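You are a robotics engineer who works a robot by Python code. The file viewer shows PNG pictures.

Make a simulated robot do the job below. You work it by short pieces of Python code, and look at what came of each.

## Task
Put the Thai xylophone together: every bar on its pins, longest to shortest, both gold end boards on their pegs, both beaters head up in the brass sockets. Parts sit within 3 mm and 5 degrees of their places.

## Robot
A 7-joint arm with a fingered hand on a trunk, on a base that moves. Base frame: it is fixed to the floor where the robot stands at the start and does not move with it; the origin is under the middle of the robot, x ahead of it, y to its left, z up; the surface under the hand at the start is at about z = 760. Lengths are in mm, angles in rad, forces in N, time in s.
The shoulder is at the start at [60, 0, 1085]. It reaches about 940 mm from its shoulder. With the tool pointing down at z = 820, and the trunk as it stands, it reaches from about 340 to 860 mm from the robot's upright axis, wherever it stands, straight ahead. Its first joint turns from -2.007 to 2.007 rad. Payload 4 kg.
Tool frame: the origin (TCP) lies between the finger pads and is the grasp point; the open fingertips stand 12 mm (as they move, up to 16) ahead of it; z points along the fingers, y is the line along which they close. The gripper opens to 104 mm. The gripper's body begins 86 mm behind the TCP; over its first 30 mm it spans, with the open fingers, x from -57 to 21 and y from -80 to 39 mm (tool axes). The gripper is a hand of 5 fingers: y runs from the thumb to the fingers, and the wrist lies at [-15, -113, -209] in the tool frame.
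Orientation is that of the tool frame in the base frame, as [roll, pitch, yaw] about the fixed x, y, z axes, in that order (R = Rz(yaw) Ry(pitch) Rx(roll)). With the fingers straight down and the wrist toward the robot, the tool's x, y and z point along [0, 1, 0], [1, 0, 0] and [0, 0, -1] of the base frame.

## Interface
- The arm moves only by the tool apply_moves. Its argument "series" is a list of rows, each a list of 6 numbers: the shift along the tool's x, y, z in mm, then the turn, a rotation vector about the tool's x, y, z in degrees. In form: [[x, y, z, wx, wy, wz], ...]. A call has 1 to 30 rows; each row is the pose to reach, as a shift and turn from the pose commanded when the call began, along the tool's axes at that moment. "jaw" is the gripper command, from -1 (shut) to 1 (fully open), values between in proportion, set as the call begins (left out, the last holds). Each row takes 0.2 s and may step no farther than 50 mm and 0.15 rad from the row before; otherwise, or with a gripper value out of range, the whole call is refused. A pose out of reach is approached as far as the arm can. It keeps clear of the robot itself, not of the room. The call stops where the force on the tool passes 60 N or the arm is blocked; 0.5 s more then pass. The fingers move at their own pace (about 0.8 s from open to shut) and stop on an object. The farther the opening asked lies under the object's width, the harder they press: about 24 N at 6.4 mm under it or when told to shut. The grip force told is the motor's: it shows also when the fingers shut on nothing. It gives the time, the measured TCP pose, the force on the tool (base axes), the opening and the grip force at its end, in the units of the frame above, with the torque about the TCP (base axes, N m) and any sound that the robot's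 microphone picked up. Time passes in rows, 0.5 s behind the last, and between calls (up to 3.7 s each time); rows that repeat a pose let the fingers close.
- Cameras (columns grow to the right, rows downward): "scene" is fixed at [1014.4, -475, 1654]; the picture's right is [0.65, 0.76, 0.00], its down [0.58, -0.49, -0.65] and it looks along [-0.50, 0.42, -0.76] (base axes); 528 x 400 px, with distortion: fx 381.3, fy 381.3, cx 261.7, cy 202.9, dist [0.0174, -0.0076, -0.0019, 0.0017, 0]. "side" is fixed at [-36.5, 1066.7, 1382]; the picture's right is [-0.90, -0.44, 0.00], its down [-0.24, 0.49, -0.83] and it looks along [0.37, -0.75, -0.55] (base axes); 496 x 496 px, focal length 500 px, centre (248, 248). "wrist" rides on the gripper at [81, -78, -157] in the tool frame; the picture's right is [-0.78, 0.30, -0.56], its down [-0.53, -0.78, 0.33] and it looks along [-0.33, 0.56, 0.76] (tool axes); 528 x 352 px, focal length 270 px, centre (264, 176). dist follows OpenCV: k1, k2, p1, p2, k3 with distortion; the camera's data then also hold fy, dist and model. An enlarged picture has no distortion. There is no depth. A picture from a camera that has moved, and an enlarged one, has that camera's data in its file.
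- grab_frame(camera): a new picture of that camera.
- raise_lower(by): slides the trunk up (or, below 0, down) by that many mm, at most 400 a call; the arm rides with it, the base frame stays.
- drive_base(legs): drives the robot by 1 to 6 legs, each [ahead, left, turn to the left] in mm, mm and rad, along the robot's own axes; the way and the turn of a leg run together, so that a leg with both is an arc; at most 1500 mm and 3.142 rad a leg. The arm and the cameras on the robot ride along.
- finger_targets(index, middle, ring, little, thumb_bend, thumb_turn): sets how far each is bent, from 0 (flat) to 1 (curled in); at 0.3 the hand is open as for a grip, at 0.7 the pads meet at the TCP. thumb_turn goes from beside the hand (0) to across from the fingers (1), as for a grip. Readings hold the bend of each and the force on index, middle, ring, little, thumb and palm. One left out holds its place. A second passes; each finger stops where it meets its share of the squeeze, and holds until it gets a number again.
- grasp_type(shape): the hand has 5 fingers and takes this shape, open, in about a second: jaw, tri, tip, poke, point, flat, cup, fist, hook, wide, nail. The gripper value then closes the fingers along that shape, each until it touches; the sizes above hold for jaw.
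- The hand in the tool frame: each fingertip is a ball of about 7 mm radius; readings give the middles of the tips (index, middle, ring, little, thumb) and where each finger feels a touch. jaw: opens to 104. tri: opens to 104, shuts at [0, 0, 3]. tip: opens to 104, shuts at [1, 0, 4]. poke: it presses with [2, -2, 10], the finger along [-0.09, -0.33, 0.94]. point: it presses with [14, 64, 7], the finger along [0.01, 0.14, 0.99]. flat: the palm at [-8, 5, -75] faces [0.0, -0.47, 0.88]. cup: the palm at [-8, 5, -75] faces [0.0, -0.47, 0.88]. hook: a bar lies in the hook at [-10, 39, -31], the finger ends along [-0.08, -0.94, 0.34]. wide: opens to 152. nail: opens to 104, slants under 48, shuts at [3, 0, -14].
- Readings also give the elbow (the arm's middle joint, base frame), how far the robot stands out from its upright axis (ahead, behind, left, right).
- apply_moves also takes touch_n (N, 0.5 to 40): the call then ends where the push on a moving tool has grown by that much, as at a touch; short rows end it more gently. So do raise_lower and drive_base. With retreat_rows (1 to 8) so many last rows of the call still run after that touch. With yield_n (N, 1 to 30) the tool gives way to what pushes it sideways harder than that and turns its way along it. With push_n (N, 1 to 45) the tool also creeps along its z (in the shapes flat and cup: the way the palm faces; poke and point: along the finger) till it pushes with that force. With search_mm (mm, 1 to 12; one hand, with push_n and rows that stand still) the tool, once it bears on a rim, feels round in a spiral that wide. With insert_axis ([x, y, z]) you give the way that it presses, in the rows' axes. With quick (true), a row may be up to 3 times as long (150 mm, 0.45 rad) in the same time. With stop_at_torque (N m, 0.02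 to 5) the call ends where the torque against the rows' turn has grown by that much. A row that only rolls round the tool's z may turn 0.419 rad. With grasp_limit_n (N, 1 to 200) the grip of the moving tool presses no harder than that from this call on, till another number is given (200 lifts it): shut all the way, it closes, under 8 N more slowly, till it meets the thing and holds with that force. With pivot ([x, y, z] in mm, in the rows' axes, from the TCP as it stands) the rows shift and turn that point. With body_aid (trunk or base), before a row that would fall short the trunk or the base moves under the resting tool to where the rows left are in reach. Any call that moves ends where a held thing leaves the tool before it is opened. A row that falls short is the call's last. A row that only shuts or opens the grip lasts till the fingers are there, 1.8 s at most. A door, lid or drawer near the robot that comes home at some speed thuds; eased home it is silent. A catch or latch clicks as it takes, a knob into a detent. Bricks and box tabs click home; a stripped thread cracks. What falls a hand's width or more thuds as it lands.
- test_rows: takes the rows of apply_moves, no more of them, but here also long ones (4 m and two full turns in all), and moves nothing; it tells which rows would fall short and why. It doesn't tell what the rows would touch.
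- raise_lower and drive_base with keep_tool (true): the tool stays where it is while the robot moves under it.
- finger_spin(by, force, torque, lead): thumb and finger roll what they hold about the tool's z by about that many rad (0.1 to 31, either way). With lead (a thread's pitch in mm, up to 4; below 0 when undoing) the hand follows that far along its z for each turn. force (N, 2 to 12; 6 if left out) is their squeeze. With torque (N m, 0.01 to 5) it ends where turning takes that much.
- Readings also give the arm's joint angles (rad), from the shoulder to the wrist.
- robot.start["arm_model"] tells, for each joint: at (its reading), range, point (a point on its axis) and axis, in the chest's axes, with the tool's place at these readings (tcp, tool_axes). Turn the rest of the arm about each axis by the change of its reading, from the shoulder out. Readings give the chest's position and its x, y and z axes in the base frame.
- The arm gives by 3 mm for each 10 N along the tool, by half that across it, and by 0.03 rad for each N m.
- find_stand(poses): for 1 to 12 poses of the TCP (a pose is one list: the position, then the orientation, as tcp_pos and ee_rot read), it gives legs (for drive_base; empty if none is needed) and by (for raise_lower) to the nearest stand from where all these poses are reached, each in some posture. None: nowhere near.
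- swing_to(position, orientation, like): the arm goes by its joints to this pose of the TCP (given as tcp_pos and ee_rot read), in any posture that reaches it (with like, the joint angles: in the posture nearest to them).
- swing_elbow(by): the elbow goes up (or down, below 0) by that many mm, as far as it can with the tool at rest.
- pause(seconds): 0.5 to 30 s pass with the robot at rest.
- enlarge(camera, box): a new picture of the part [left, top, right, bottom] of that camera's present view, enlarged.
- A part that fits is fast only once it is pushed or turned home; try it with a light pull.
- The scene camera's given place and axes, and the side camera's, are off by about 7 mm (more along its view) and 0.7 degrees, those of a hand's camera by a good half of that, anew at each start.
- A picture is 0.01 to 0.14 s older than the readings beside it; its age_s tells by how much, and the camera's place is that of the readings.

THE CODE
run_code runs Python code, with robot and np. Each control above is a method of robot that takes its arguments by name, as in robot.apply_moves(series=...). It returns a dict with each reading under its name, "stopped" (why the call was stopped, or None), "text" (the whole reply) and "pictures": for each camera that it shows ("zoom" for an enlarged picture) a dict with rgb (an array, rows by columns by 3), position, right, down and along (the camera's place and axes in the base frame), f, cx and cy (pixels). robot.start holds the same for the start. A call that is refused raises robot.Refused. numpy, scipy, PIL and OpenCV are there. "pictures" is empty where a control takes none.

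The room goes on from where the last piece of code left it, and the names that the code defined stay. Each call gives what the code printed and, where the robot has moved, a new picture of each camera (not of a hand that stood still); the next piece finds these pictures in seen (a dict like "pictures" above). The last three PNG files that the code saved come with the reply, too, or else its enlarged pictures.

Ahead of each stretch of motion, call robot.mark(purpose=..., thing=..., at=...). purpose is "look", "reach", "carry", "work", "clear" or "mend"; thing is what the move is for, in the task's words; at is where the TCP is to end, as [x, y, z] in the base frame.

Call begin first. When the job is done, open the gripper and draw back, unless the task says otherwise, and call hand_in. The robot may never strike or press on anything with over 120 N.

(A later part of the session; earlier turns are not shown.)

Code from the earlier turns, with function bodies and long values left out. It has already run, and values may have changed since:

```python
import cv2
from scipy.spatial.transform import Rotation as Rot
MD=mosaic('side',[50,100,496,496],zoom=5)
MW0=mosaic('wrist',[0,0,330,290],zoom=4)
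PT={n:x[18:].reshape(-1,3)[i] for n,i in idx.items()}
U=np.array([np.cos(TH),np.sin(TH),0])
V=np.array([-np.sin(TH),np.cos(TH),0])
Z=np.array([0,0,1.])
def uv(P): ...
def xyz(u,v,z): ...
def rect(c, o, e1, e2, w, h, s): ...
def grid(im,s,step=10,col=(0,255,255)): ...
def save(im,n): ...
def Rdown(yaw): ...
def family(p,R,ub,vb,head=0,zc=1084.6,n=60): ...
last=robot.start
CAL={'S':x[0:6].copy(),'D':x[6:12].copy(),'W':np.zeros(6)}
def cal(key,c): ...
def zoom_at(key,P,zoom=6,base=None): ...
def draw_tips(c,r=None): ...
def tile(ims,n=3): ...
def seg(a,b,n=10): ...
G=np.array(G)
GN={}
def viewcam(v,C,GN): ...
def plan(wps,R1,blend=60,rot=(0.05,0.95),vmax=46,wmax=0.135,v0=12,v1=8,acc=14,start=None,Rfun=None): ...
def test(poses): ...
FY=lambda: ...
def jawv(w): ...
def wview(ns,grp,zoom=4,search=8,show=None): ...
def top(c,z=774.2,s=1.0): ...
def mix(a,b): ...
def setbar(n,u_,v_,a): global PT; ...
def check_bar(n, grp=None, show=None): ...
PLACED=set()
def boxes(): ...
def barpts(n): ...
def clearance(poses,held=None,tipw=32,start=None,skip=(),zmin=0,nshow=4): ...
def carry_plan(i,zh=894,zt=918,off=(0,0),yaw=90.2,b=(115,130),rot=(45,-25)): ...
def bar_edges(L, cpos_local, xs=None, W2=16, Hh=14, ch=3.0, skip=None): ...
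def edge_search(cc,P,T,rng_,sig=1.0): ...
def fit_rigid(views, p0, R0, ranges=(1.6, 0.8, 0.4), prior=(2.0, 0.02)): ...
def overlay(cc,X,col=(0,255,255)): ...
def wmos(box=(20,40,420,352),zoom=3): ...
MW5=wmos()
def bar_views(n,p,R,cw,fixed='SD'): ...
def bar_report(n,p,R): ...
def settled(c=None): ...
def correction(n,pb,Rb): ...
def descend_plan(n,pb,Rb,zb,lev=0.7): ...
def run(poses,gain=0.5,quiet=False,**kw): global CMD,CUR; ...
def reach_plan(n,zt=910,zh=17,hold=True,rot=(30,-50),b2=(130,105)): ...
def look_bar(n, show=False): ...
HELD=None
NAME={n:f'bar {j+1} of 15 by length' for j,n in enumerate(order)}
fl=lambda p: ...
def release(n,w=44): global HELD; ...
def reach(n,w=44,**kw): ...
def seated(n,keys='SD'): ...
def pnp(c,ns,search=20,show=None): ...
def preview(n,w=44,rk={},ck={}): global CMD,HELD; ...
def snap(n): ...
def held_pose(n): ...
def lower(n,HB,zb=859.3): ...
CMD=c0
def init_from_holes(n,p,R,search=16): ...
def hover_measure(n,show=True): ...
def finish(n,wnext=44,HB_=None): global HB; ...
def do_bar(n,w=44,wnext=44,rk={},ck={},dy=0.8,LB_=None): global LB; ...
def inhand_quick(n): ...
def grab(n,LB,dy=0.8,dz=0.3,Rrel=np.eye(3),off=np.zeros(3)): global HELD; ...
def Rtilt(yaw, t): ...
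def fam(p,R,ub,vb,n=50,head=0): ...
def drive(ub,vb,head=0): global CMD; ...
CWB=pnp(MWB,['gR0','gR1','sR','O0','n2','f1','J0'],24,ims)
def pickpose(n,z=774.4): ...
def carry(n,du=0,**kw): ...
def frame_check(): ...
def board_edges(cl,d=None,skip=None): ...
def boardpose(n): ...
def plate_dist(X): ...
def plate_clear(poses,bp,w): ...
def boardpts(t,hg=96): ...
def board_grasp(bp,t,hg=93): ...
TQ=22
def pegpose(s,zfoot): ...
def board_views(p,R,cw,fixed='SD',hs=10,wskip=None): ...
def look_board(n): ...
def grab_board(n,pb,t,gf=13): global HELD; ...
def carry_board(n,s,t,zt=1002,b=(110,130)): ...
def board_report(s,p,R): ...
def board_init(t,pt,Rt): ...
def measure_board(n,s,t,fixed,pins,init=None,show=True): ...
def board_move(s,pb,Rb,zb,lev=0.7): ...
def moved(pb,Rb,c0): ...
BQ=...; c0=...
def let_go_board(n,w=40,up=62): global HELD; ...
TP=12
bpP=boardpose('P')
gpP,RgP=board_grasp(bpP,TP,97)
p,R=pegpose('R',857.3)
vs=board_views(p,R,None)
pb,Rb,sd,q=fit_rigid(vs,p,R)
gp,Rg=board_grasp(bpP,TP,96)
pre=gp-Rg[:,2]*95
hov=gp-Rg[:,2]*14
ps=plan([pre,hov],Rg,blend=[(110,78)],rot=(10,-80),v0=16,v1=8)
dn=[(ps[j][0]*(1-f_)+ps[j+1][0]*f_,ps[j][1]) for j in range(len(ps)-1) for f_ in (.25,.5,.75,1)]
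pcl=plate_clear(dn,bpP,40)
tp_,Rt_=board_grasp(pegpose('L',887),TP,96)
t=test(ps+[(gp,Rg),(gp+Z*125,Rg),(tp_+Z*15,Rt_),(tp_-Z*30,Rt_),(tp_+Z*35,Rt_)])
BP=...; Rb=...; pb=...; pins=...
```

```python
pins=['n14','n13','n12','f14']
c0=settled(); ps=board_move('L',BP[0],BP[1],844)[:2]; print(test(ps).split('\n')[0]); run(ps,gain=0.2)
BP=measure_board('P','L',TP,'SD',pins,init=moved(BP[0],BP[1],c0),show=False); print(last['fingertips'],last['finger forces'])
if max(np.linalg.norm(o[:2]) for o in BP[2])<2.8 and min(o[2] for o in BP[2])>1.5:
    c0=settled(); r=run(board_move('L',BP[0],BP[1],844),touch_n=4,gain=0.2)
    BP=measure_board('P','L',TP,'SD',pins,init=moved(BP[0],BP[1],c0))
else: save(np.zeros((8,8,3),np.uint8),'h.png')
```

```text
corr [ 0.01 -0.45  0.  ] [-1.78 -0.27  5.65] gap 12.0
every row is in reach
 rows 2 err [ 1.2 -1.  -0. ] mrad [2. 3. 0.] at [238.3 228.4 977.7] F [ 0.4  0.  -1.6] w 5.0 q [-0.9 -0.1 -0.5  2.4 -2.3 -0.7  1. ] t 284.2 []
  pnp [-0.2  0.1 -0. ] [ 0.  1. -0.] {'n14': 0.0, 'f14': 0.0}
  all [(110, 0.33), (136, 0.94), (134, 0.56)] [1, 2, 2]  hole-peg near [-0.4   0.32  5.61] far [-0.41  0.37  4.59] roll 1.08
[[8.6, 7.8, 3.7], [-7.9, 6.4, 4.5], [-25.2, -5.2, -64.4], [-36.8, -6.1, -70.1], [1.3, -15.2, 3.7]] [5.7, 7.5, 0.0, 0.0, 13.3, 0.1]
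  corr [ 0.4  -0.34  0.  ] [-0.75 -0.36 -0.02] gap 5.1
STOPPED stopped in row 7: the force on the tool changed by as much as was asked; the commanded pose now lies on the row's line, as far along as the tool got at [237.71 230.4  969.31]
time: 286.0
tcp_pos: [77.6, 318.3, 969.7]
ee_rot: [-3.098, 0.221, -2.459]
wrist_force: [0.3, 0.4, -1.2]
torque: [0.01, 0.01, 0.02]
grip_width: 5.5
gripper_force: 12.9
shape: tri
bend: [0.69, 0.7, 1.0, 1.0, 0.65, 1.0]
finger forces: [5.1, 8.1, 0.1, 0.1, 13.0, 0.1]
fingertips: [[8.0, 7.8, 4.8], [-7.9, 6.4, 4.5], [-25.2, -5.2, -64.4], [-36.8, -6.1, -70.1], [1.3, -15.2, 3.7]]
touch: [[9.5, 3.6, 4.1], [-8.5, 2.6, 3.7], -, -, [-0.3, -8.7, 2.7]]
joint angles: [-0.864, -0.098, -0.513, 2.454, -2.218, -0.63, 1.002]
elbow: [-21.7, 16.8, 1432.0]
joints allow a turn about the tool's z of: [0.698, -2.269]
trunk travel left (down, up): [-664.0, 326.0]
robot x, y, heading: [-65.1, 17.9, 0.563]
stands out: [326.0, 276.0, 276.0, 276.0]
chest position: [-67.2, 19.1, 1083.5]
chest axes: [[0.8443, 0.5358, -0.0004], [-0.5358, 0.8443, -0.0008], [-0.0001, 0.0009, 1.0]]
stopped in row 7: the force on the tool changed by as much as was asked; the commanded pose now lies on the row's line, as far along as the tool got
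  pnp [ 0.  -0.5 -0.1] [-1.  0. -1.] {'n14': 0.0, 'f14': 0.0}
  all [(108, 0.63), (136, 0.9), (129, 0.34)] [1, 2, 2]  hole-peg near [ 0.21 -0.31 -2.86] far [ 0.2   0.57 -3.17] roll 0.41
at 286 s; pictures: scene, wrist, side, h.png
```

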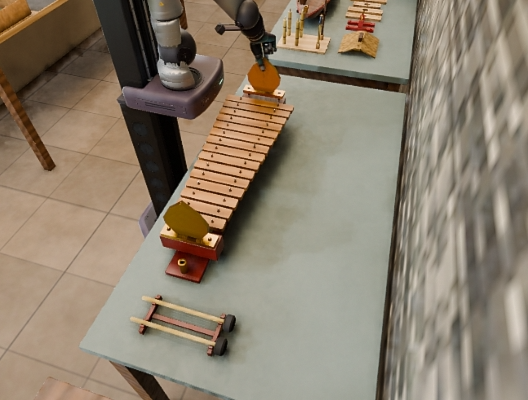

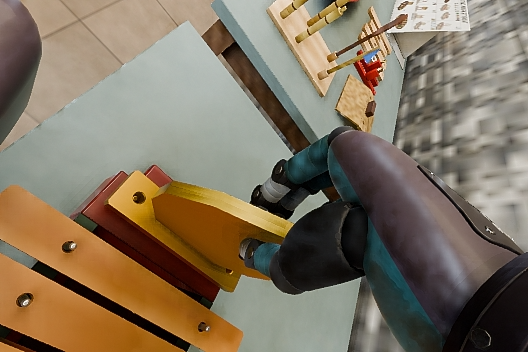

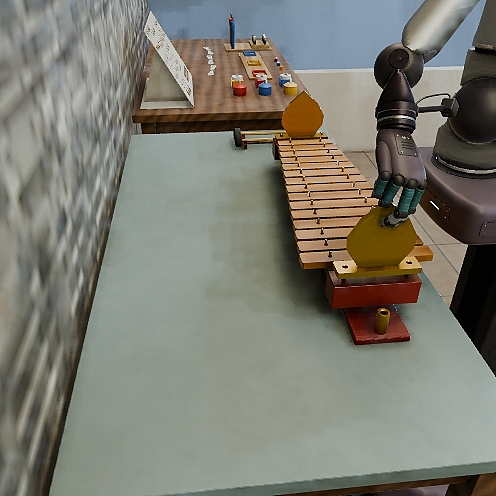

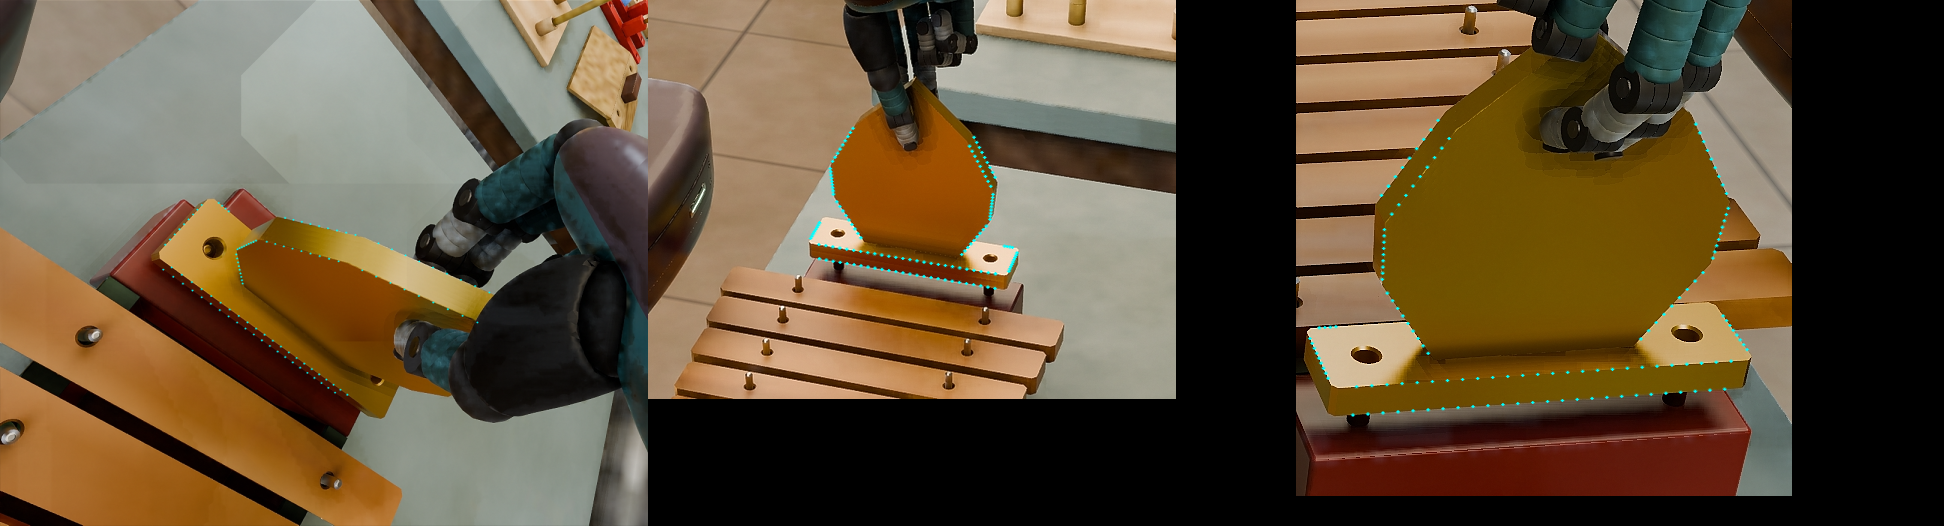

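```python
c0=settled(); r=run([(CMD[0]-Z*d_,CMD[1]) for d_ in (3,7,11,15,18)],touch_n=6,gain=0.2)
BP=measure_board('P','L',TP,'SD',pins,init=moved(BP[0],BP[1],c0),show=False)
save(zoom_at('D',BP[0]+Z*40,5)['rgb'],'h.png')
```

```text
rows 5 err [ 0.3 -1.8  1.8] mrad [1. 1. 0.] at [238.  228.6 953.1] F [-0.5  0.8  1.8] w 5.6 q [-0.9 -0.  -0.5  2.5 -2.1 -0.6  0.9] t 287.5 []
  pnp [-0.6  0.3 -0.1] [ 1.  2. -0.] {'n14': 0.4, 'n13': 0.4, 'f14': 0.1}
  all [(92, 0.48), (136, 1.01), (121, 0.62)] [1, 2, 2]  hole-peg near [  0.41   0.56 -19.74] far [  0.41  -0.08 -19.97] roll 0.59
at 287 s; pictures: scene, wrist, side, h.png
```

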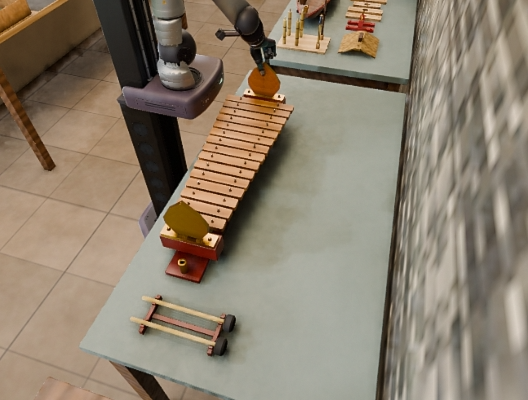

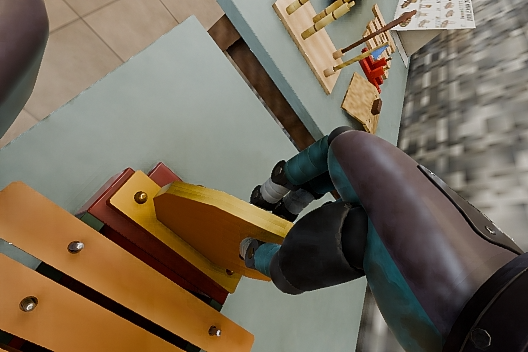

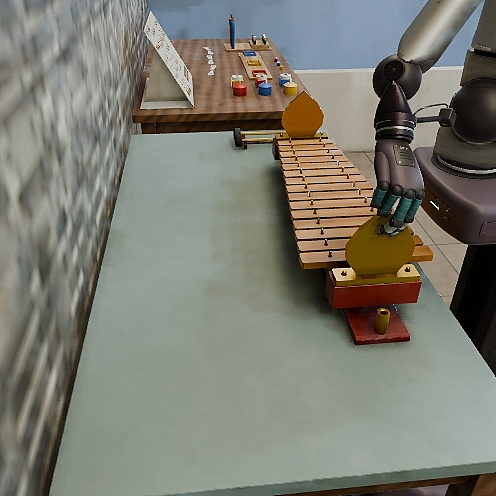

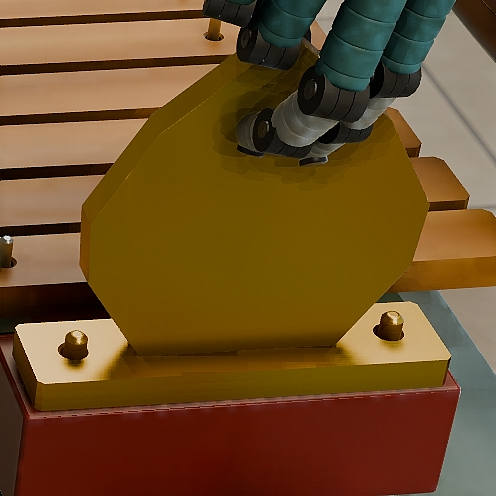

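```python
Sb=cal('S',zoom_at('S',xyz(300,-638,783),4)); Db=cal('D',MD)
ims=[grid(rect(c,xyz(300,-638,783),U,V,280,130,5),5,10) for c in (CWB,Sb)]
save(np.vstack(ims),'a.png')
ims=[grid(rect(CWB,PT['sR'],U,V,30,30,14),14,5),grid(rect(cal('W',MW5),PT['sL'],U,V,30,30,14),14,5),grid(rect(Db,PT['sL']-Z*25,U,Z,60,80,5.25),5.25,10)]
save(np.hstack(ims),'b.png')
```

```text
at 287 s; pictures: a.png, b.png
```

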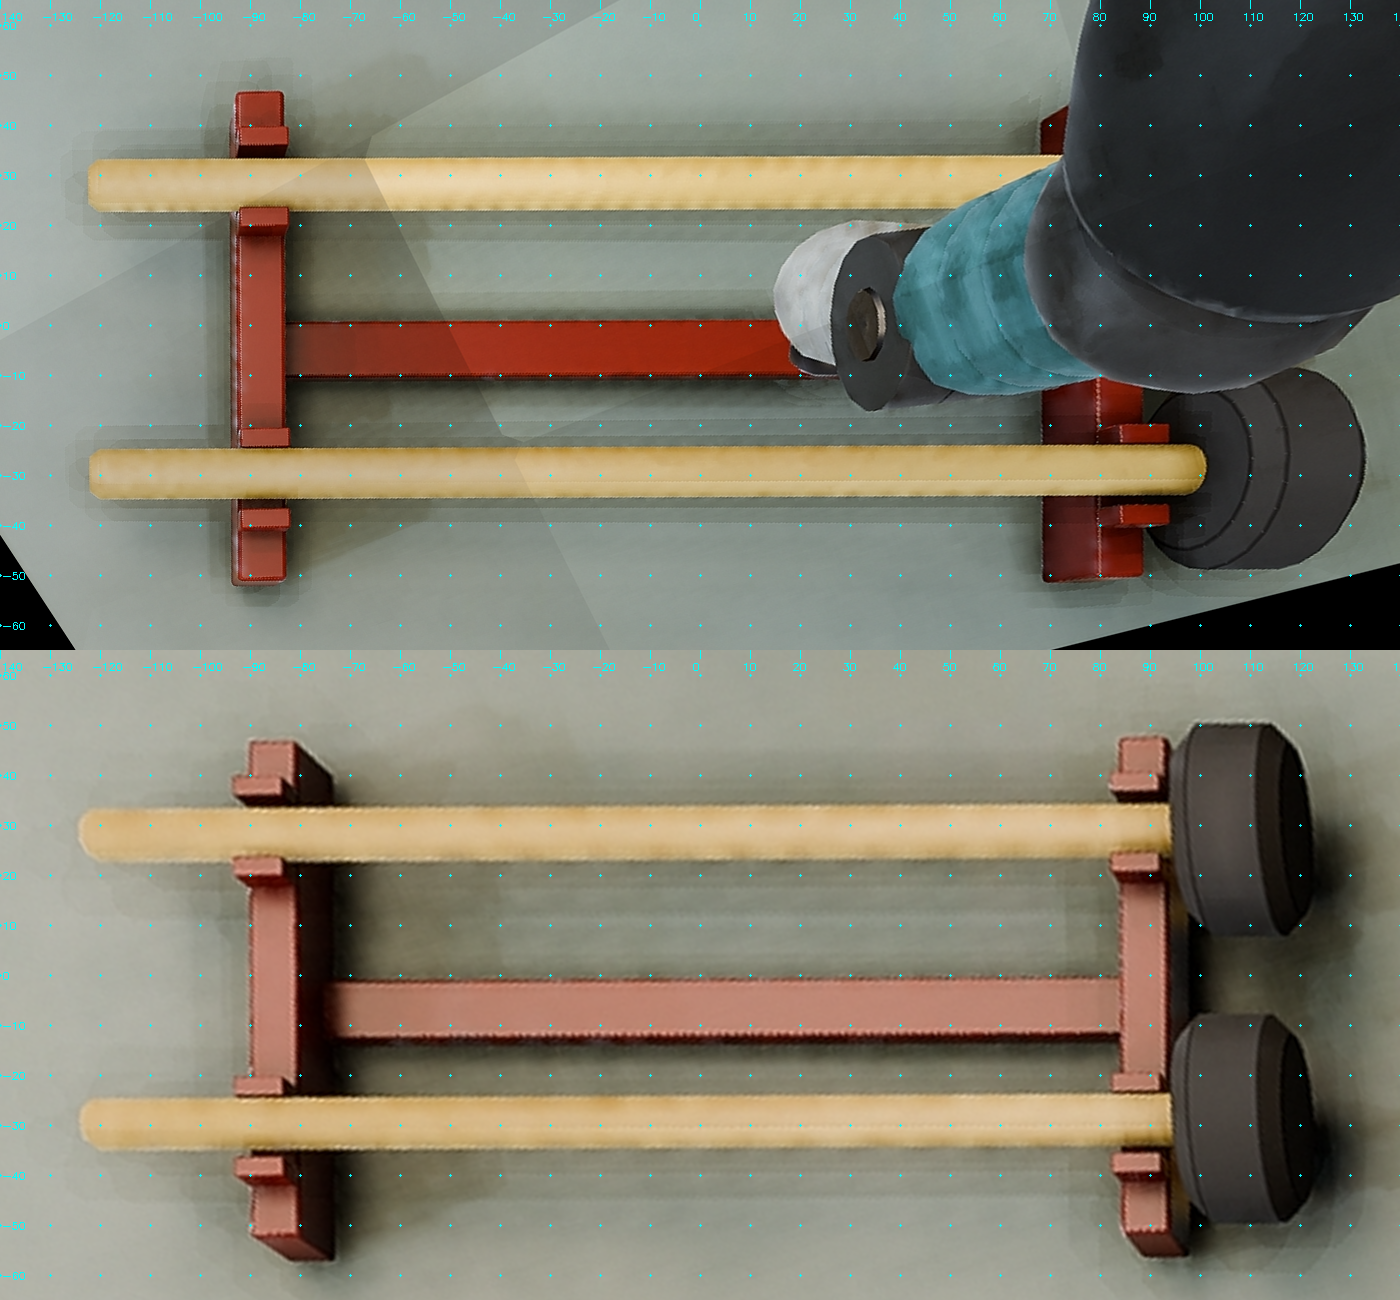

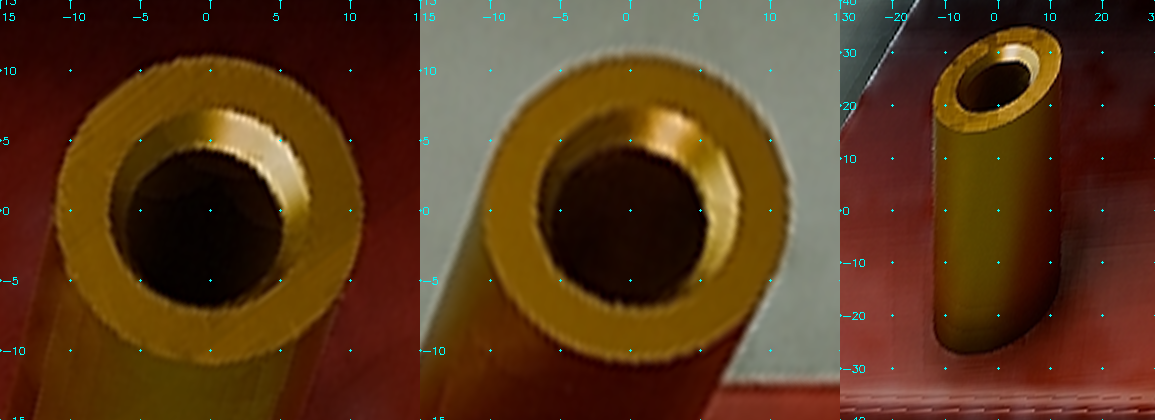

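```python
LS=218.
def beater_edges(cl,rngs=((-212,-3),),head=True,tail=True,step=4):
    w=np.array([0,cl[1],cl[2]]); dist=np.linalg.norm(w); w/=dist; s=np.cross([1.,0,0],w); P=[];T=[]; ex=np.array([1.,0,0])
    for a,b in rngs:
        for sg in (-1,1):
            o=5*(sg*s*np.sqrt(1-(5/dist)**2)+w*5/dist); p,t=seg(o+ex*a,o+ex*b,max(int((b-a)/step),3)); P.append(p);T.append(t)
    if head:
        for sg in (-1,1):
            o=20*(sg*s*np.sqrt(1-(20/dist)**2)+w*20/dist); p,t=seg(o+ex*(-LS-17),o+ex*(-LS-7),5); P.append(p);T.append(t)
    if tail:
        side=w if cl[0]<0 else -w
        for a in np.linspace(-.7,.7,9):
            r_,x_=(4.0,0.) if abs(cl[0])<dist else (5.0,-1.)
            P.append([ex*x_+r_*(side*np.cos(a)+s*np.sin(a))]); T.append([-side*np.sin(a)+s*np.cos(a)])
    return np.vstack(P),np.vstack(T)
def fit_beater(cs,p,R,ranges=(3,1.5,.8,.5),prior=(4,0.03)):
    for rg in (ranges[:2],ranges[2:]):
        vs=[(c,)+beater_edges(R.T@(c['pos']-p),**kw)+([],0.1 if c['key']=='W' else 0.2) for c,kw in cs]
        p,R,sd,q=fit_rigid(vs,p,R,ranges=rg,prior=prior)
    return p,R,q,vs
BEAT={}
W0c=viewcam(dict(cam=MW0,grp=0),CAL,GN)
for nm,v_ in ((1,-610),(2,-668)):
    p,R,q,vs=fit_beater([(CWB,dict(rngs=((-130,-45),(-25,-3)),head=False)),(Sb,dict(rngs=((-200,-45),(-25,-3)))),(W0c,dict(rngs=((-110,-45),(-25,-3))))],xyz(177.7,v_,784),Rdown(90.2))
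    BEAT[nm]=(p,R); print(nm,'tail',uv(p),'head base',uv(p-R[:,0]*LS),q)
def Rside(psi):
    a=np.radians(psi); z=np.cos(a)*U+np.sin(a)*V; x=-Z; return np.array([x,np.cross(z,x),z]).T
GRIP=172.
def beater_grasp(p,R):
    ex=R[:,0]; ey=np.cross(-Z,ex); ey/=np.linalg.norm(ey); Rg=np.array([ex,ey,np.cross(ex,ey)]).T
    return p-ex*GRIP-Rg[:,2]*3.3+ey*1.5,Rg
def socket_pose(s,psi,ztail):
    R=Rside(psi); return np.r_[PT['s'+s][:2],ztail+GRIP]-R[:,2]*3.3+R[:,1]*2,R
for s,psis in (('R',(10,20,30,45)),('L',(0,-10,-20,-30))):
    print(s,[(psi,plate_clear([socket_pose(s,psi,z) for z in (775,800,830)],pegpose(s,857.2),30)) for psi in psis])
def fam2(p,R,ub,vb,sel,n=60):
    f=family(p,R,ub,vb,n=n)
    if len(f)==0: return 'none'
    f=f[(f[:,5]<0)&(f[:,7]>1100)&(f[:,1]>-0.2)&sel(f)]
    return f[::max(1,len(f)//4)].round(2) if len(f) else 'none in this wrist posture'
ub,vb=-70,-300
print('pick2\n',fam2(*beater_grasp(*BEAT[2]),ub,vb,lambda f:f[:,4]<0))
print('R\n',fam2(*socket_pose('R',20,775),ub,vb,lambda f:f[:,4]<0))
print('L\n',fam2(*socket_pose('L',-15,775),ub,vb,lambda f:f[:,6]<0))
```

```text
1 tail [ 177.6  -610.16  783.16] head base [ 395.59 -609.    782.74] [(61, 0.13), (105, 0.03), (61, 0.21)]
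2 tail [ 177.86 -667.86  783.09] head base [ 395.86 -666.73  782.69] [(61, 0.23), (104, 0.05), (61, 0.06)]
R [(10, (6.4, 0, 1)), (20, (11.6, 0, 5)), (30, (17.1, 0, 5)), (45, (26.9, 0, 4))]
L [(0, (3.4, 0, 7)), (-10, (9.3, 0, 6)), (-20, (13.7, 0, 6)), (-30, (19.0, 0, 6))]
pick2
 [[   0.49    1.44   -0.98    0.99   -1.9    -1.8     0.21 1131.2   295.12 -464.11]
 [   0.53    1.39   -0.85    0.99   -2.02   -1.74    0.23 1149.49  285.59 -475.02]
 [   0.6     1.33   -0.68    0.99   -2.17   -1.67    0.27 1169.52  270.53 -490.61]
 [   0.96    1.22    0.11    0.99   -2.86   -1.46    0.57 1203.95  178.44 -569.43]]
R
 [[   1.01    0.98   -0.39    1.89   -2.16   -2.01   -1.51 1278.55  145.37 -546.26]
 [   1.01    0.98   -0.39    1.89   -2.16   -2.01   -1.51 1278.67  145.01 -546.39]
 [   1.2     0.94   -0.16    1.89   -2.24   -1.88   -1.41 1291.47   91.92 -563.22]
 [   1.22    0.94   -0.14    1.89   -2.25   -1.86   -1.4  1292.05   87.31 -564.51]
 [   1.95    1.15    0.75    1.89   -2.71   -1.45   -0.87 1228.17 -130.24 -596.01]]
L
 [[  -1.46    1.13    0.13    1.35    1.15   -1.39   -2.23 1234.55   24.13   14.44]
 [  -1.09    1.29    0.75    1.35    0.67   -1.69   -2.46 1181.27  144.1    -1.19]
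 [  -1.05    1.33    0.82    1.35    0.6    -1.72   -2.5  1168.63  157.21   -4.46]]
at 287 s; pictures: none, as the robot has not moved
```

```python
NAME['b1']='first beater'; NAME['b2']='second beater'
let_go_board('P',w=30)
p,R=pegpose('L',857.3); vs=board_views(p,R,None); pb,Rb,sd,q=fit_rigid(vs,p,R); print(q,end=''); board_report('L',pb,Rb)
gp,Rg=beater_grasp(*BEAT[1])
robot.mark(purpose='reach',thing=NAME['b1'],at=fl(gp)); drive(-100,-335)
ps=plan([xyz(400,-470,1015),np.r_[gp[:2],930],gp+Z*18],Rg,blend=[(150,80),(80,105)],rot=(10,-100),v0=16,v1=8)
print(len(ps),clearance(ps,tipw=30,skip=('rack',)))
def beaterpts(): 
    return np.array([(x_,-1.5,3.3,5) for x_ in np.linspace(-46,GRIP-4,30)]+[(-58,-1.5,3.3,22)])
def Rswing(R0,psi):
    # pitch up about the closing axis, the turn about the vertical following in the second half
    R1=Rside(psi); Rm=R0@Rot.from_euler('y',-90,degrees=True).as_matrix(); rv=Rot.from_matrix(R1@Rm.T).as_rotvec()
    return lambda w: Rot.from_rotvec(rv*w**2).as_matrix()@R0@Rot.from_euler('y',-90*w,degrees=True).as_matrix()
print(uv(Rswing(Rg,-20)(1.0).T),uv(Rside(-20).T))
HOV=PT['sL'][2]+12
def carryL(start,psi=-20):
    t,R1=socket_pose('L',psi,HOV); p0=start[0]
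    return plan([p0+Z*130,xyz(470,-470,1105),xyz(470,190,1110),xyz(300,300,1115),t+Z*95,t],R1,blend=[(100,110),(110,200),(200,100),(100,30),(30,80)],rot=(28,520),v0=9,v1=6,acc=10,start=start,Rfun=Rswing(start[1],psi))
pc=carryL((gp,Rg)); print(len(pc),clearance(pc,beaterpts(),tipw=10,start=(gp,Rg),zmin=812,nshow=6))
print(test(ps[2::3]+[(gp,Rg)]+pc[1::2]+[socket_pose('L',-20,775)]).split('\nfingertips')[0])
save(np.zeros((8,8,3),np.uint8),'h.png')
```

```text
rows 5 err [-0.3 -1.6 -0.3] mrad [-1. -2. -2.] at [ 228.5  229.1 1013.4] F [-0.2 -0.6 -0.5] w 29.9 q [-0.8 -0.3 -0.4  2.4 -2.5 -0.7  1.3] t 289.9 []
[(135, 0.98), (120, 0.43)]  hole-peg near [  0.5    0.48 -19.84] far [  0.5   -0.1  -20.01] roll 0.16
drive None [-102.34 -333.75    0.  ] head 0.00 tcp [ 173.4  -151.89 1013.12] vs reading [-0.47  2.39 -0.08] t 292.5
18 [('Qplate3', (71.4, 7, 20)), ('Qplate2', (72.7, 7, 20)), ('Qtip', (74.3, 6, 6)), ('Qplate', (81.4, 9, 18))]
[[-0.   -0.   -1.  ]
 [ 0.34  0.94 -0.  ]
 [ 0.94 -0.34  0.  ]] [[ 0.    0.   -1.  ]
 [ 0.34  0.94  0.  ]
 [ 0.94 -0.34  0.  ]]
39 [('rack', (-15.4, 1, 51)), ('socketL', (10.8, 38, 50)), ('Ptip', (14.4, 29, 17)), ('Qtip', (28.7, 14, 17)), ('Pplate3', (29.1, 38, 6)), ('blockL', (29.4, 37, 50))]
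every row is in reach
at 292 s; pictures: scene, wrist, side, h.png
```

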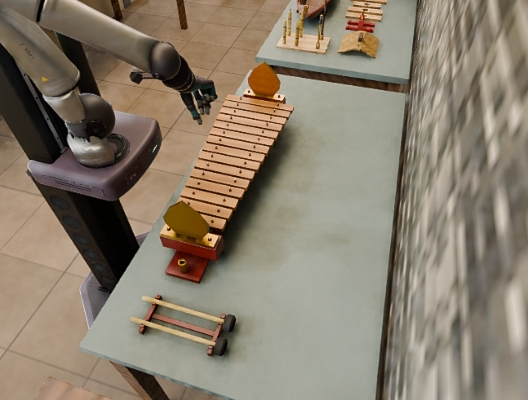

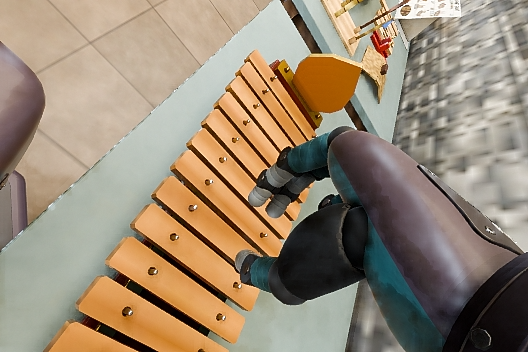

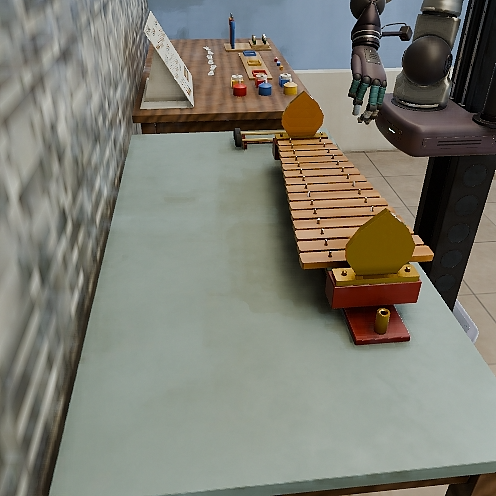

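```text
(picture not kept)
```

```python
robot.mark(purpose='reach',thing=NAME['b1'],at=fl(gp))
assert test(ps).startswith('every'); r=run(ps,jaw=jawv(30)); print(r['fingertips'])
def look_beater(k_):
    cw=cal('W',wmos((0,30,340,330),3)); p,R=BEAT[k_]
    pb,Rb,q,vs=fit_beater([(cw,dict(rngs=((-160,-45),(-25,-3)),head=False))],p,R,prior=(1.5,0.004))
    print('  look: grip point off',uv((pb-Rb[:,0]*GRIP)-(p-R[:,0]*GRIP)),'tail off',uv(pb-p),q)
    return pb,Rb,overlay(cw,pb+vs[0][1]@Rb.T)
pb,Rb,im=look_beater(1)
save(tile([cv2.resize(im,None,fx=.55,fy=.55,interpolation=cv2.INTER_AREA),draw_tips(zoom_at('S',CMD[0],6))],2),'a.png')
```

```text
rows 18 err [-1.6 -1.  -0.8] mrad [ 5. -1.  3.] at [ 348.  -608.7  803.3] F [-0.1  0.3  0.8] w 29.9 q [ 0.4  1.2 -0.7  1.3 -2.1 -1.6  0.3] t 297.2 []
[[9.0, 22.1, 4.1], [-7.7, 21.8, 3.6], [-25.5, -7.3, -56.0], [-35.8, -7.8, -62.1], [0.2, -22.2, 3.1]]
  look: grip point off [-0.    0.39 -0.94] tail off [-0.    0.43 -0.87] [(65, 0.29)]
at 297 s; pictures: scene, wrist, side, a.png
```

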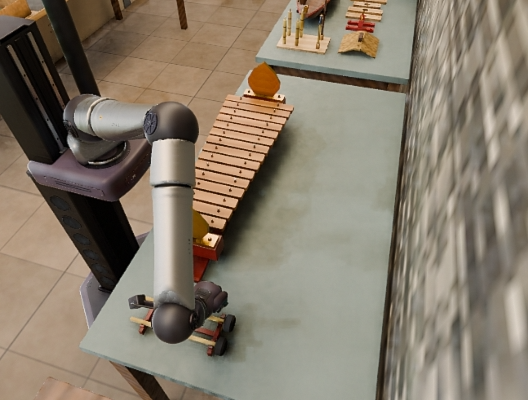

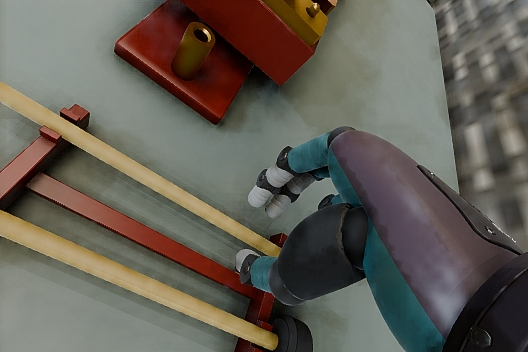

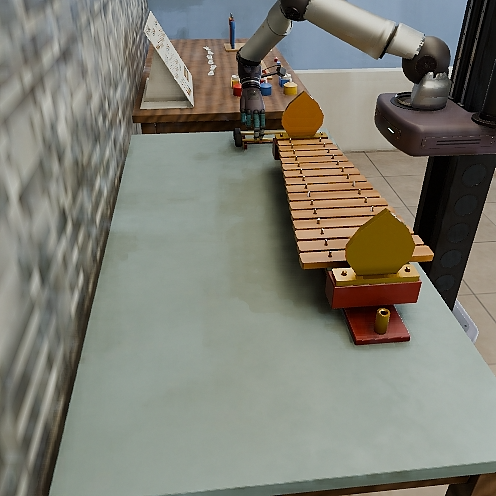

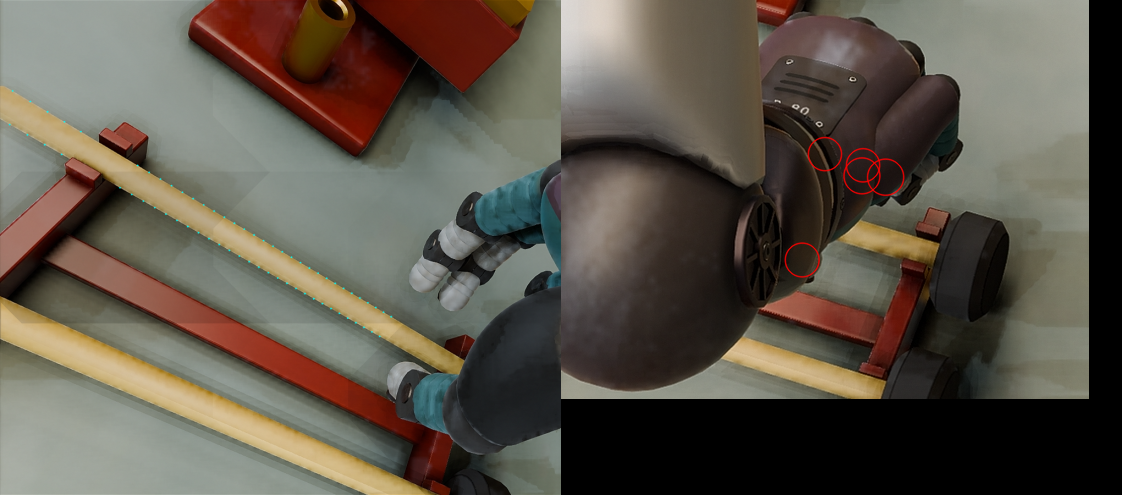

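```python
def grab_beater(pb,Rb,gf=11):
    gp,Rg=beater_grasp(pb,Rb); gp=gp+Rg[:,1]*0.4; pc,Rc=settled(); a=Rot.from_matrix(Rg@Rc.T).as_rotvec()*0.4
    tt=CMD[0]+gp-pc; R1=Rot.from_rotvec(a).as_matrix()@CMD[1]; h=CMD[0][2]-tt[2]
    r=run([(tt+Z*h*f_,R1) for f_ in (0.7,0.4,0.15,0.02,0)],touch_n=4,gain=0.2); assert r['stopped'] is None
    r=run([CMD],jaw=-1,grasp_limit_n=gf,gain=0.2,quiet=True); print('  grip',r['grip_width'],r['finger forces'],r.get('touch'),r['fingertips'],uv(r['wrist_force']))
grab_beater(pb,Rb)
def inhand_beater():
    c=wmos((0,0,340,300),3); cw=cal('W',c); pt,Rt=settled(c); p=pt+Rt@np.array([GRIP,-2.3,3.3])
    kw=dict(rngs=((-155,-90),),head=False,tail=False)
    p1,R1,q,vs=fit_beater([(cw,kw)],p,Rt,ranges=(5,3,1.5,.8),prior=(3,0.03))
    p1,R1,q,vs=fit_beater([(cw,dict(rngs=((-155,-20),),head=False,tail=False))],p1,R1,ranges=(3,1.5,.8,.5),prior=(3,0.03))
    print('  in hand: at grip',(Rt.T@(p1-R1[:,0]*GRIP-pt)).round(1),'tail',(Rt.T@(p1-pt)).round(1),q)
    return p1,R1,overlay(cw,p1+vs[0][1]@R1.T)
p1,R1,im=inhand_beater(); save(cv2.resize(im,None,fx=.6,fy=.6,interpolation=cv2.INTER_AREA),'a.png')
def liftL(start,psi=-8):
    p0=start[0]; return plan([p0+Z*190,xyz(470,-430,1125)],Rside(psi),blend=[(130,150)],rot=(25,1.0),v0=8,v1=24,acc=10,start=start,Rfun=Rswing(start[1],psi))
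pc=liftL(CMD); print(len(pc),[uv(p+R@np.array([GRIP,0,3.3])).round(0).tolist() for p,R in pc[:10]],clearance(pc,beaterpts(),tipw=10,skip=('rack',)))
```

```text
rows 5 err [-0.4 -1.4  0.9] mrad [ 2. -1. -4.] at [ 350.  -607.8  786.5] F [ 0.3 -0.1  0.6] w 29.9 q [ 0.4  1.2 -0.7  1.3 -2.1 -1.6  0.3] t 298.6 []
  grip 1.4 [7.3, 4.4, 0.0, 0.0, 11.6, 0.0] [[10.2, 4.3, 5.3], [-8.4, 4.2, 4.0], None, None, [-0.3, -5.4, 4.0]] [[10.0, 7.8, 4.8], [-8.2, 9.1, 5.1], [-23.5, -7.5, -59.1], [-35.8, -8.2, -65.4], [-0.4, -11.3, 4.0]] [ 0.54 -0.46  0.8 ]
  in hand: at grip [ 0.  -0.5  5.1] tail [172.   -2.1   4.5] [(63, 0.03)]
17 [[178.0, -608.0, 792.0], [178.0, -608.0, 810.0], [178.0, -608.0, 833.0], [181.0, -606.0, 851.0], [188.0, -602.0, 857.0], [199.0, -595.0, 862.0], [215.0, -585.0, 866.0], [235.0, -573.0, 871.0], [259.0, -559.0, 876.0], [287.0, -543.0, 881.0]] [('Qtip', (47.2, 15, 17)), ('Qplate3', (53.4, 15, 17)), ('Qplate2', (65.0, 15, 17)), ('Qfoot', (65.2, 11, 50))]
at 300 s; pictures: scene, wrist, side, a.png
```

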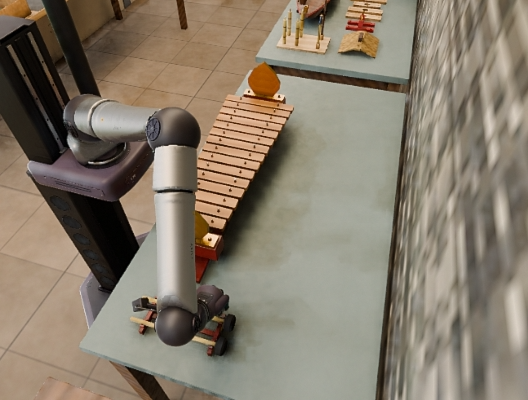

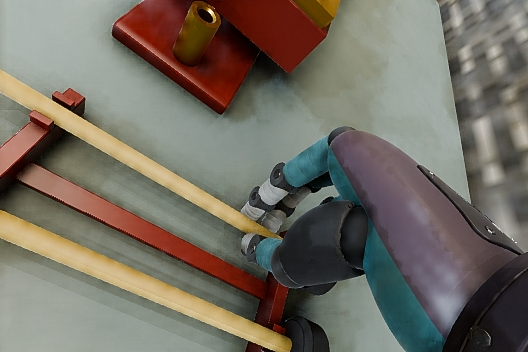

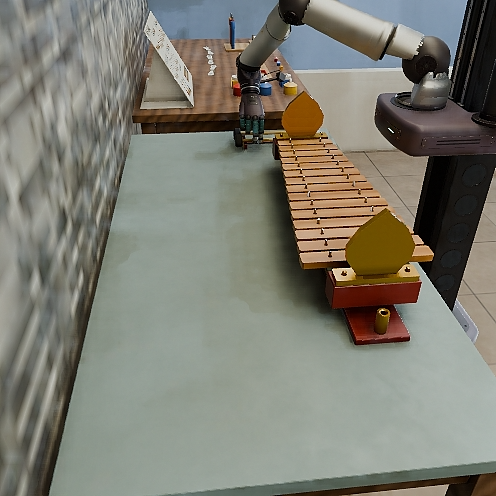

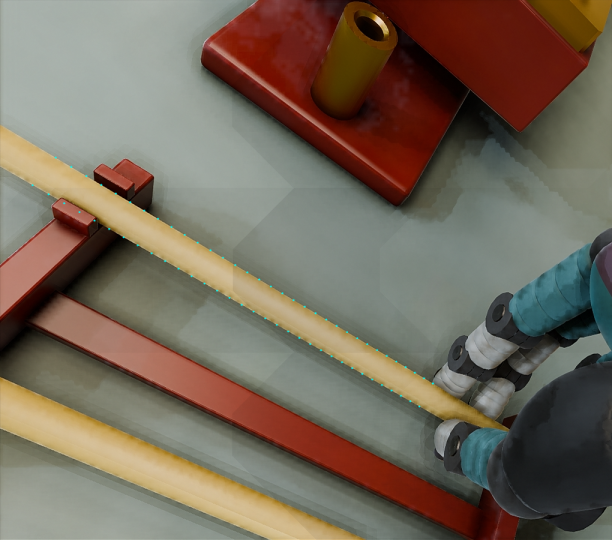

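```python
t=test(pc); print(t.split('\nfingertips')[0]); assert t.startswith('every')
robot.mark(purpose='carry',thing=NAME['b1'],at=fl(socket_pose('L',-20,775)[0]))
r=run(pc); print(r['finger forces'],r.get('touch'))
p1,R1,im=inhand_beater(); save(cv2.resize(im,None,fx=.5,fy=.5,interpolation=cv2.INTER_AREA),'a.png')
```

```text
every row is in reach
 rows 17 err [ 0.5 -1.5 -0.1] mrad [ 2.  2. -2.] at [ 470.5 -431.5 1124.9] F [ 0.2 -0.7 -0.3] w 2.5 q [ 0.2  0.4 -0.4  2.1 -1.1 -1.4 -0.9] t 305.0 []
[7.1, 4.7, 0.0, 0.0, 11.7, 0.1] [[9.7, 3.4, 4.2], [-8.2, 3.5, 2.6], None, None, [1.3, -5.6, 2.6]]
  in hand: at grip [-0.2  1.2  9.8] tail [171.4 -11.1   9.5] [(66, 0.56)]
at 305 s; pictures: scene, wrist, side, a.png
```

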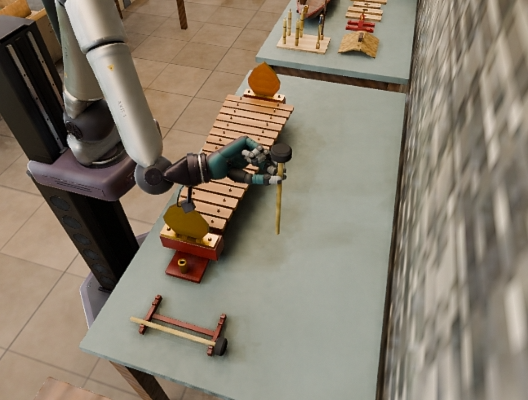

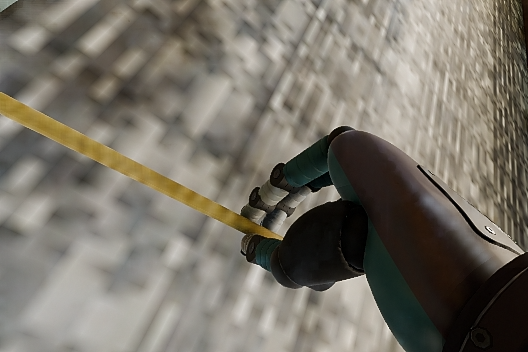

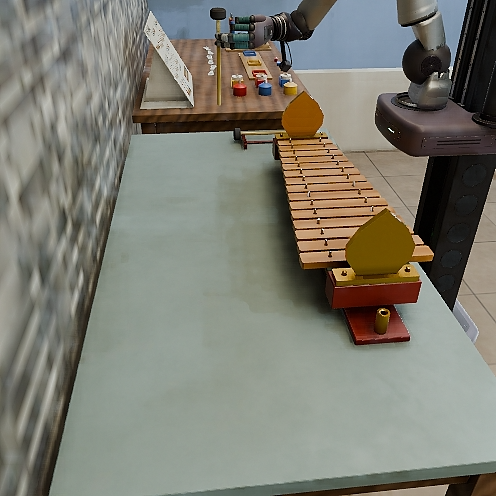

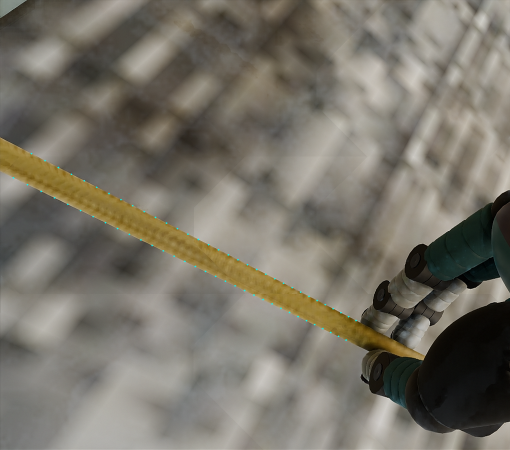

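```python
def measure_beater(p,R,fixed=(('S',((-150,-3),),True),('D',((-150,-3),),True)),wide=True,show=True,cw=None):
    c=wmos((0,0,340,300),3); pt,Rt=settled(c); cw=cal('W',c) if cw is None else cw(c)
    cs=[(cw,dict(rngs=((-155,-20),),head=False,tail=False))]
    for key,rg,tl in fixed:
        cs.append((cal(key,zoom_at(key,p-R[:,0]*115,3.3 if key=='D' else 3.5)),dict(rngs=rg+((-214,-196),),tail=tl)))
    if wide: p,R,q,vs=fit_beater(cs,p,R,ranges=(6,4,3,2),prior=(6,0.05))
    p,R,q,vs=fit_beater(cs,p,R,ranges=(2,1.2,.8,.5),prior=(6,0.05))
    print('  beater tail',uv(p).round(1),'lean deg',np.degrees(uv(-R[:,0])[:2]).round(1),'in hand: grip',(Rt.T@(p-R[:,0]*GRIP-pt)).round(1),'tail',(Rt.T@(p-pt)).round(1),q)
    if show: save(tile([cv2.resize(overlay(cw,p+vs[0][1]@R.T),None,fx=.5,fy=.5,interpolation=cv2.INTER_AREA)]+[overlay(v[0],p+v[1]@R.T) for v in vs[1:]]),'h.png')
    return p,R
pt,Rt=settled(); p0_=pt+Rt@np.array([GRIP,-12,6]); R0_=Rt@Rot.from_euler('z',-3.3,degrees=True).as_matrix()
BB=measure_beater(p0_,R0_)
```

```text
beater tail [ 476.2 -443.9  952.3] lean deg [-0.7  3.5] in hand: grip [ 0.8 -1.4  4. ] tail [172.5 -11.8   7.9] [(66, 0.55), (84, 0.53), (97, 0.93)]
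at 305 s; pictures: h.png
```

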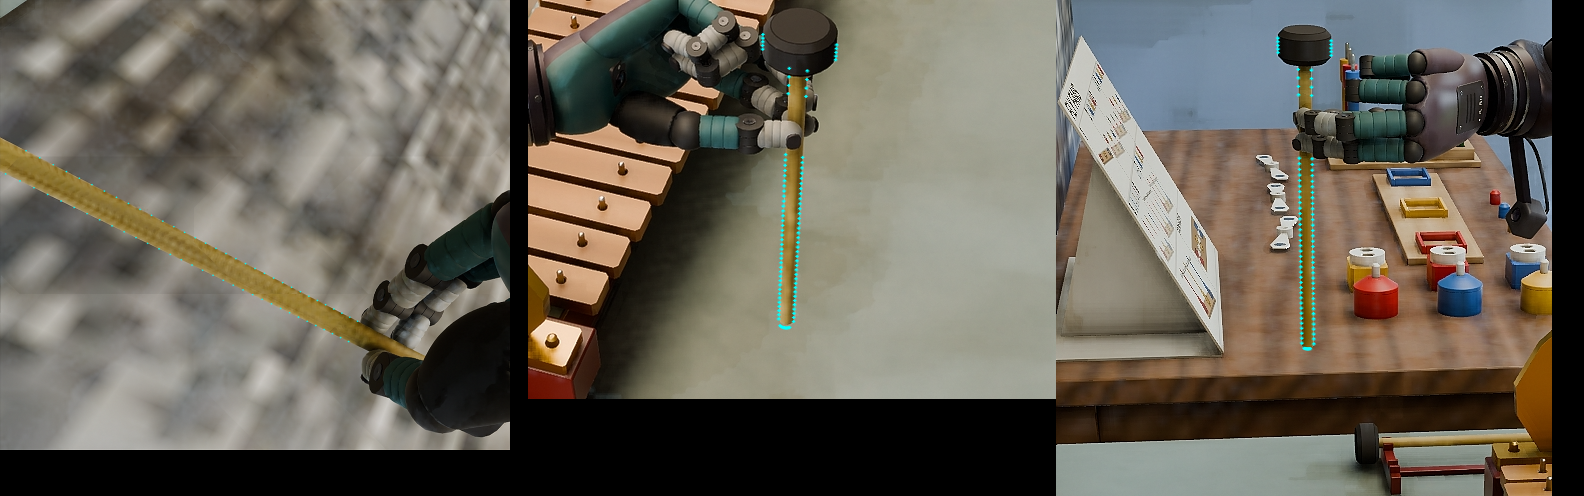

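```python
def inhand_of(BB):
    pt,Rt=settled(); return Rt.T@(BB[0]-pt),Rt.T@BB[1]
def tool_for(loc,s,psi,ztail):
    d=loc[1][:,0]; ax=np.cross(d,[1.,0,0]); Q=Rot.from_rotvec(ax/np.linalg.norm(ax)*np.arcsin(np.linalg.norm(ax))).as_matrix()
    R=Rside(psi)@Q; return np.r_[PT['s'+s][:2],ztail]-R@loc[0],R
def held_pts(loc): return np.array([np.r_[loc[0]-loc[1][:,0]*a,5] for a in np.linspace(4,218,30)]+[np.r_[loc[0]-loc[1][:,0]*230,22]])
LOC=inhand_of(BB); t,R1=tool_for(LOC,'L',-22,PT['sL'][2]+14)
pc=plan([xyz(465,170,1135),xyz(310,305,1135),t+Z*105,t],R1,blend=[(200,100),(95,35),(35,90)],rot=(100,-120),v0=20,v1=6,acc=12,vmax=48)
cl=clearance(pc,held_pts(LOC),tipw=10,nshow=6); tx=test(pc+[tool_for(LOC,'L',-22,774)]).split('\nfingertips')[0]; print(len(pc),cl,tx)
print(plate_clear([tool_for(LOC,'L',-22,z) for z in (774,800,830)],pegpose('L',857.2),30))
if tx.startswith('every') and cl[0][1][0]>10:
    r=run(pc); print(r['finger forces'],r.get('touch'))
    pt,Rt=settled(); BB=measure_beater(pt+Rt@LOC[0],Rt@LOC[1],fixed=(('D',((-150,-3),),True),)); print(uv(BB[0]-PT['sL']))
```

```text
25 [('socketL', (12.8, 24, 21)), ('Ptip', (21.3, 24, 6)), ('blockL', (29.0, 24, 21)), ('Pplate3', (30.2, 24, 6)), ('Pfoot', (37.0, 24, 23)), ('Qtip', (42.3, 1, 17))] every row is in reach
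(14.4, 0, 6)
 rows 25 err [ 1.   1.1 -3.2] mrad [-6. -0.  5.] at [236.3 289.8 999.8] F [ 0.4 -0.1 -0.5] w 2.7 q [-1.4  1.1  0.2  1.1  1.2 -1.4 -2.4] t 311.1 []
[6.9, 4.6, 0.0, 0.0, 11.5, 0.0] [[9.3, 3.1, 3.8], [-8.5, 3.8, 4.0], None, None, [0.6, -6.7, 2.8]]
  beater tail [241.1 285.2 825.2] lean deg [-0.4  0.5] in hand: grip [ 2.5 -1.6  4.5] tail [174.1 -12.1   9.7] [(65, 1.23), (99, 0.67)]
[ 2.64 -0.8   9.2 ]
at 311 s; pictures: scene, wrist, side, h.png
```

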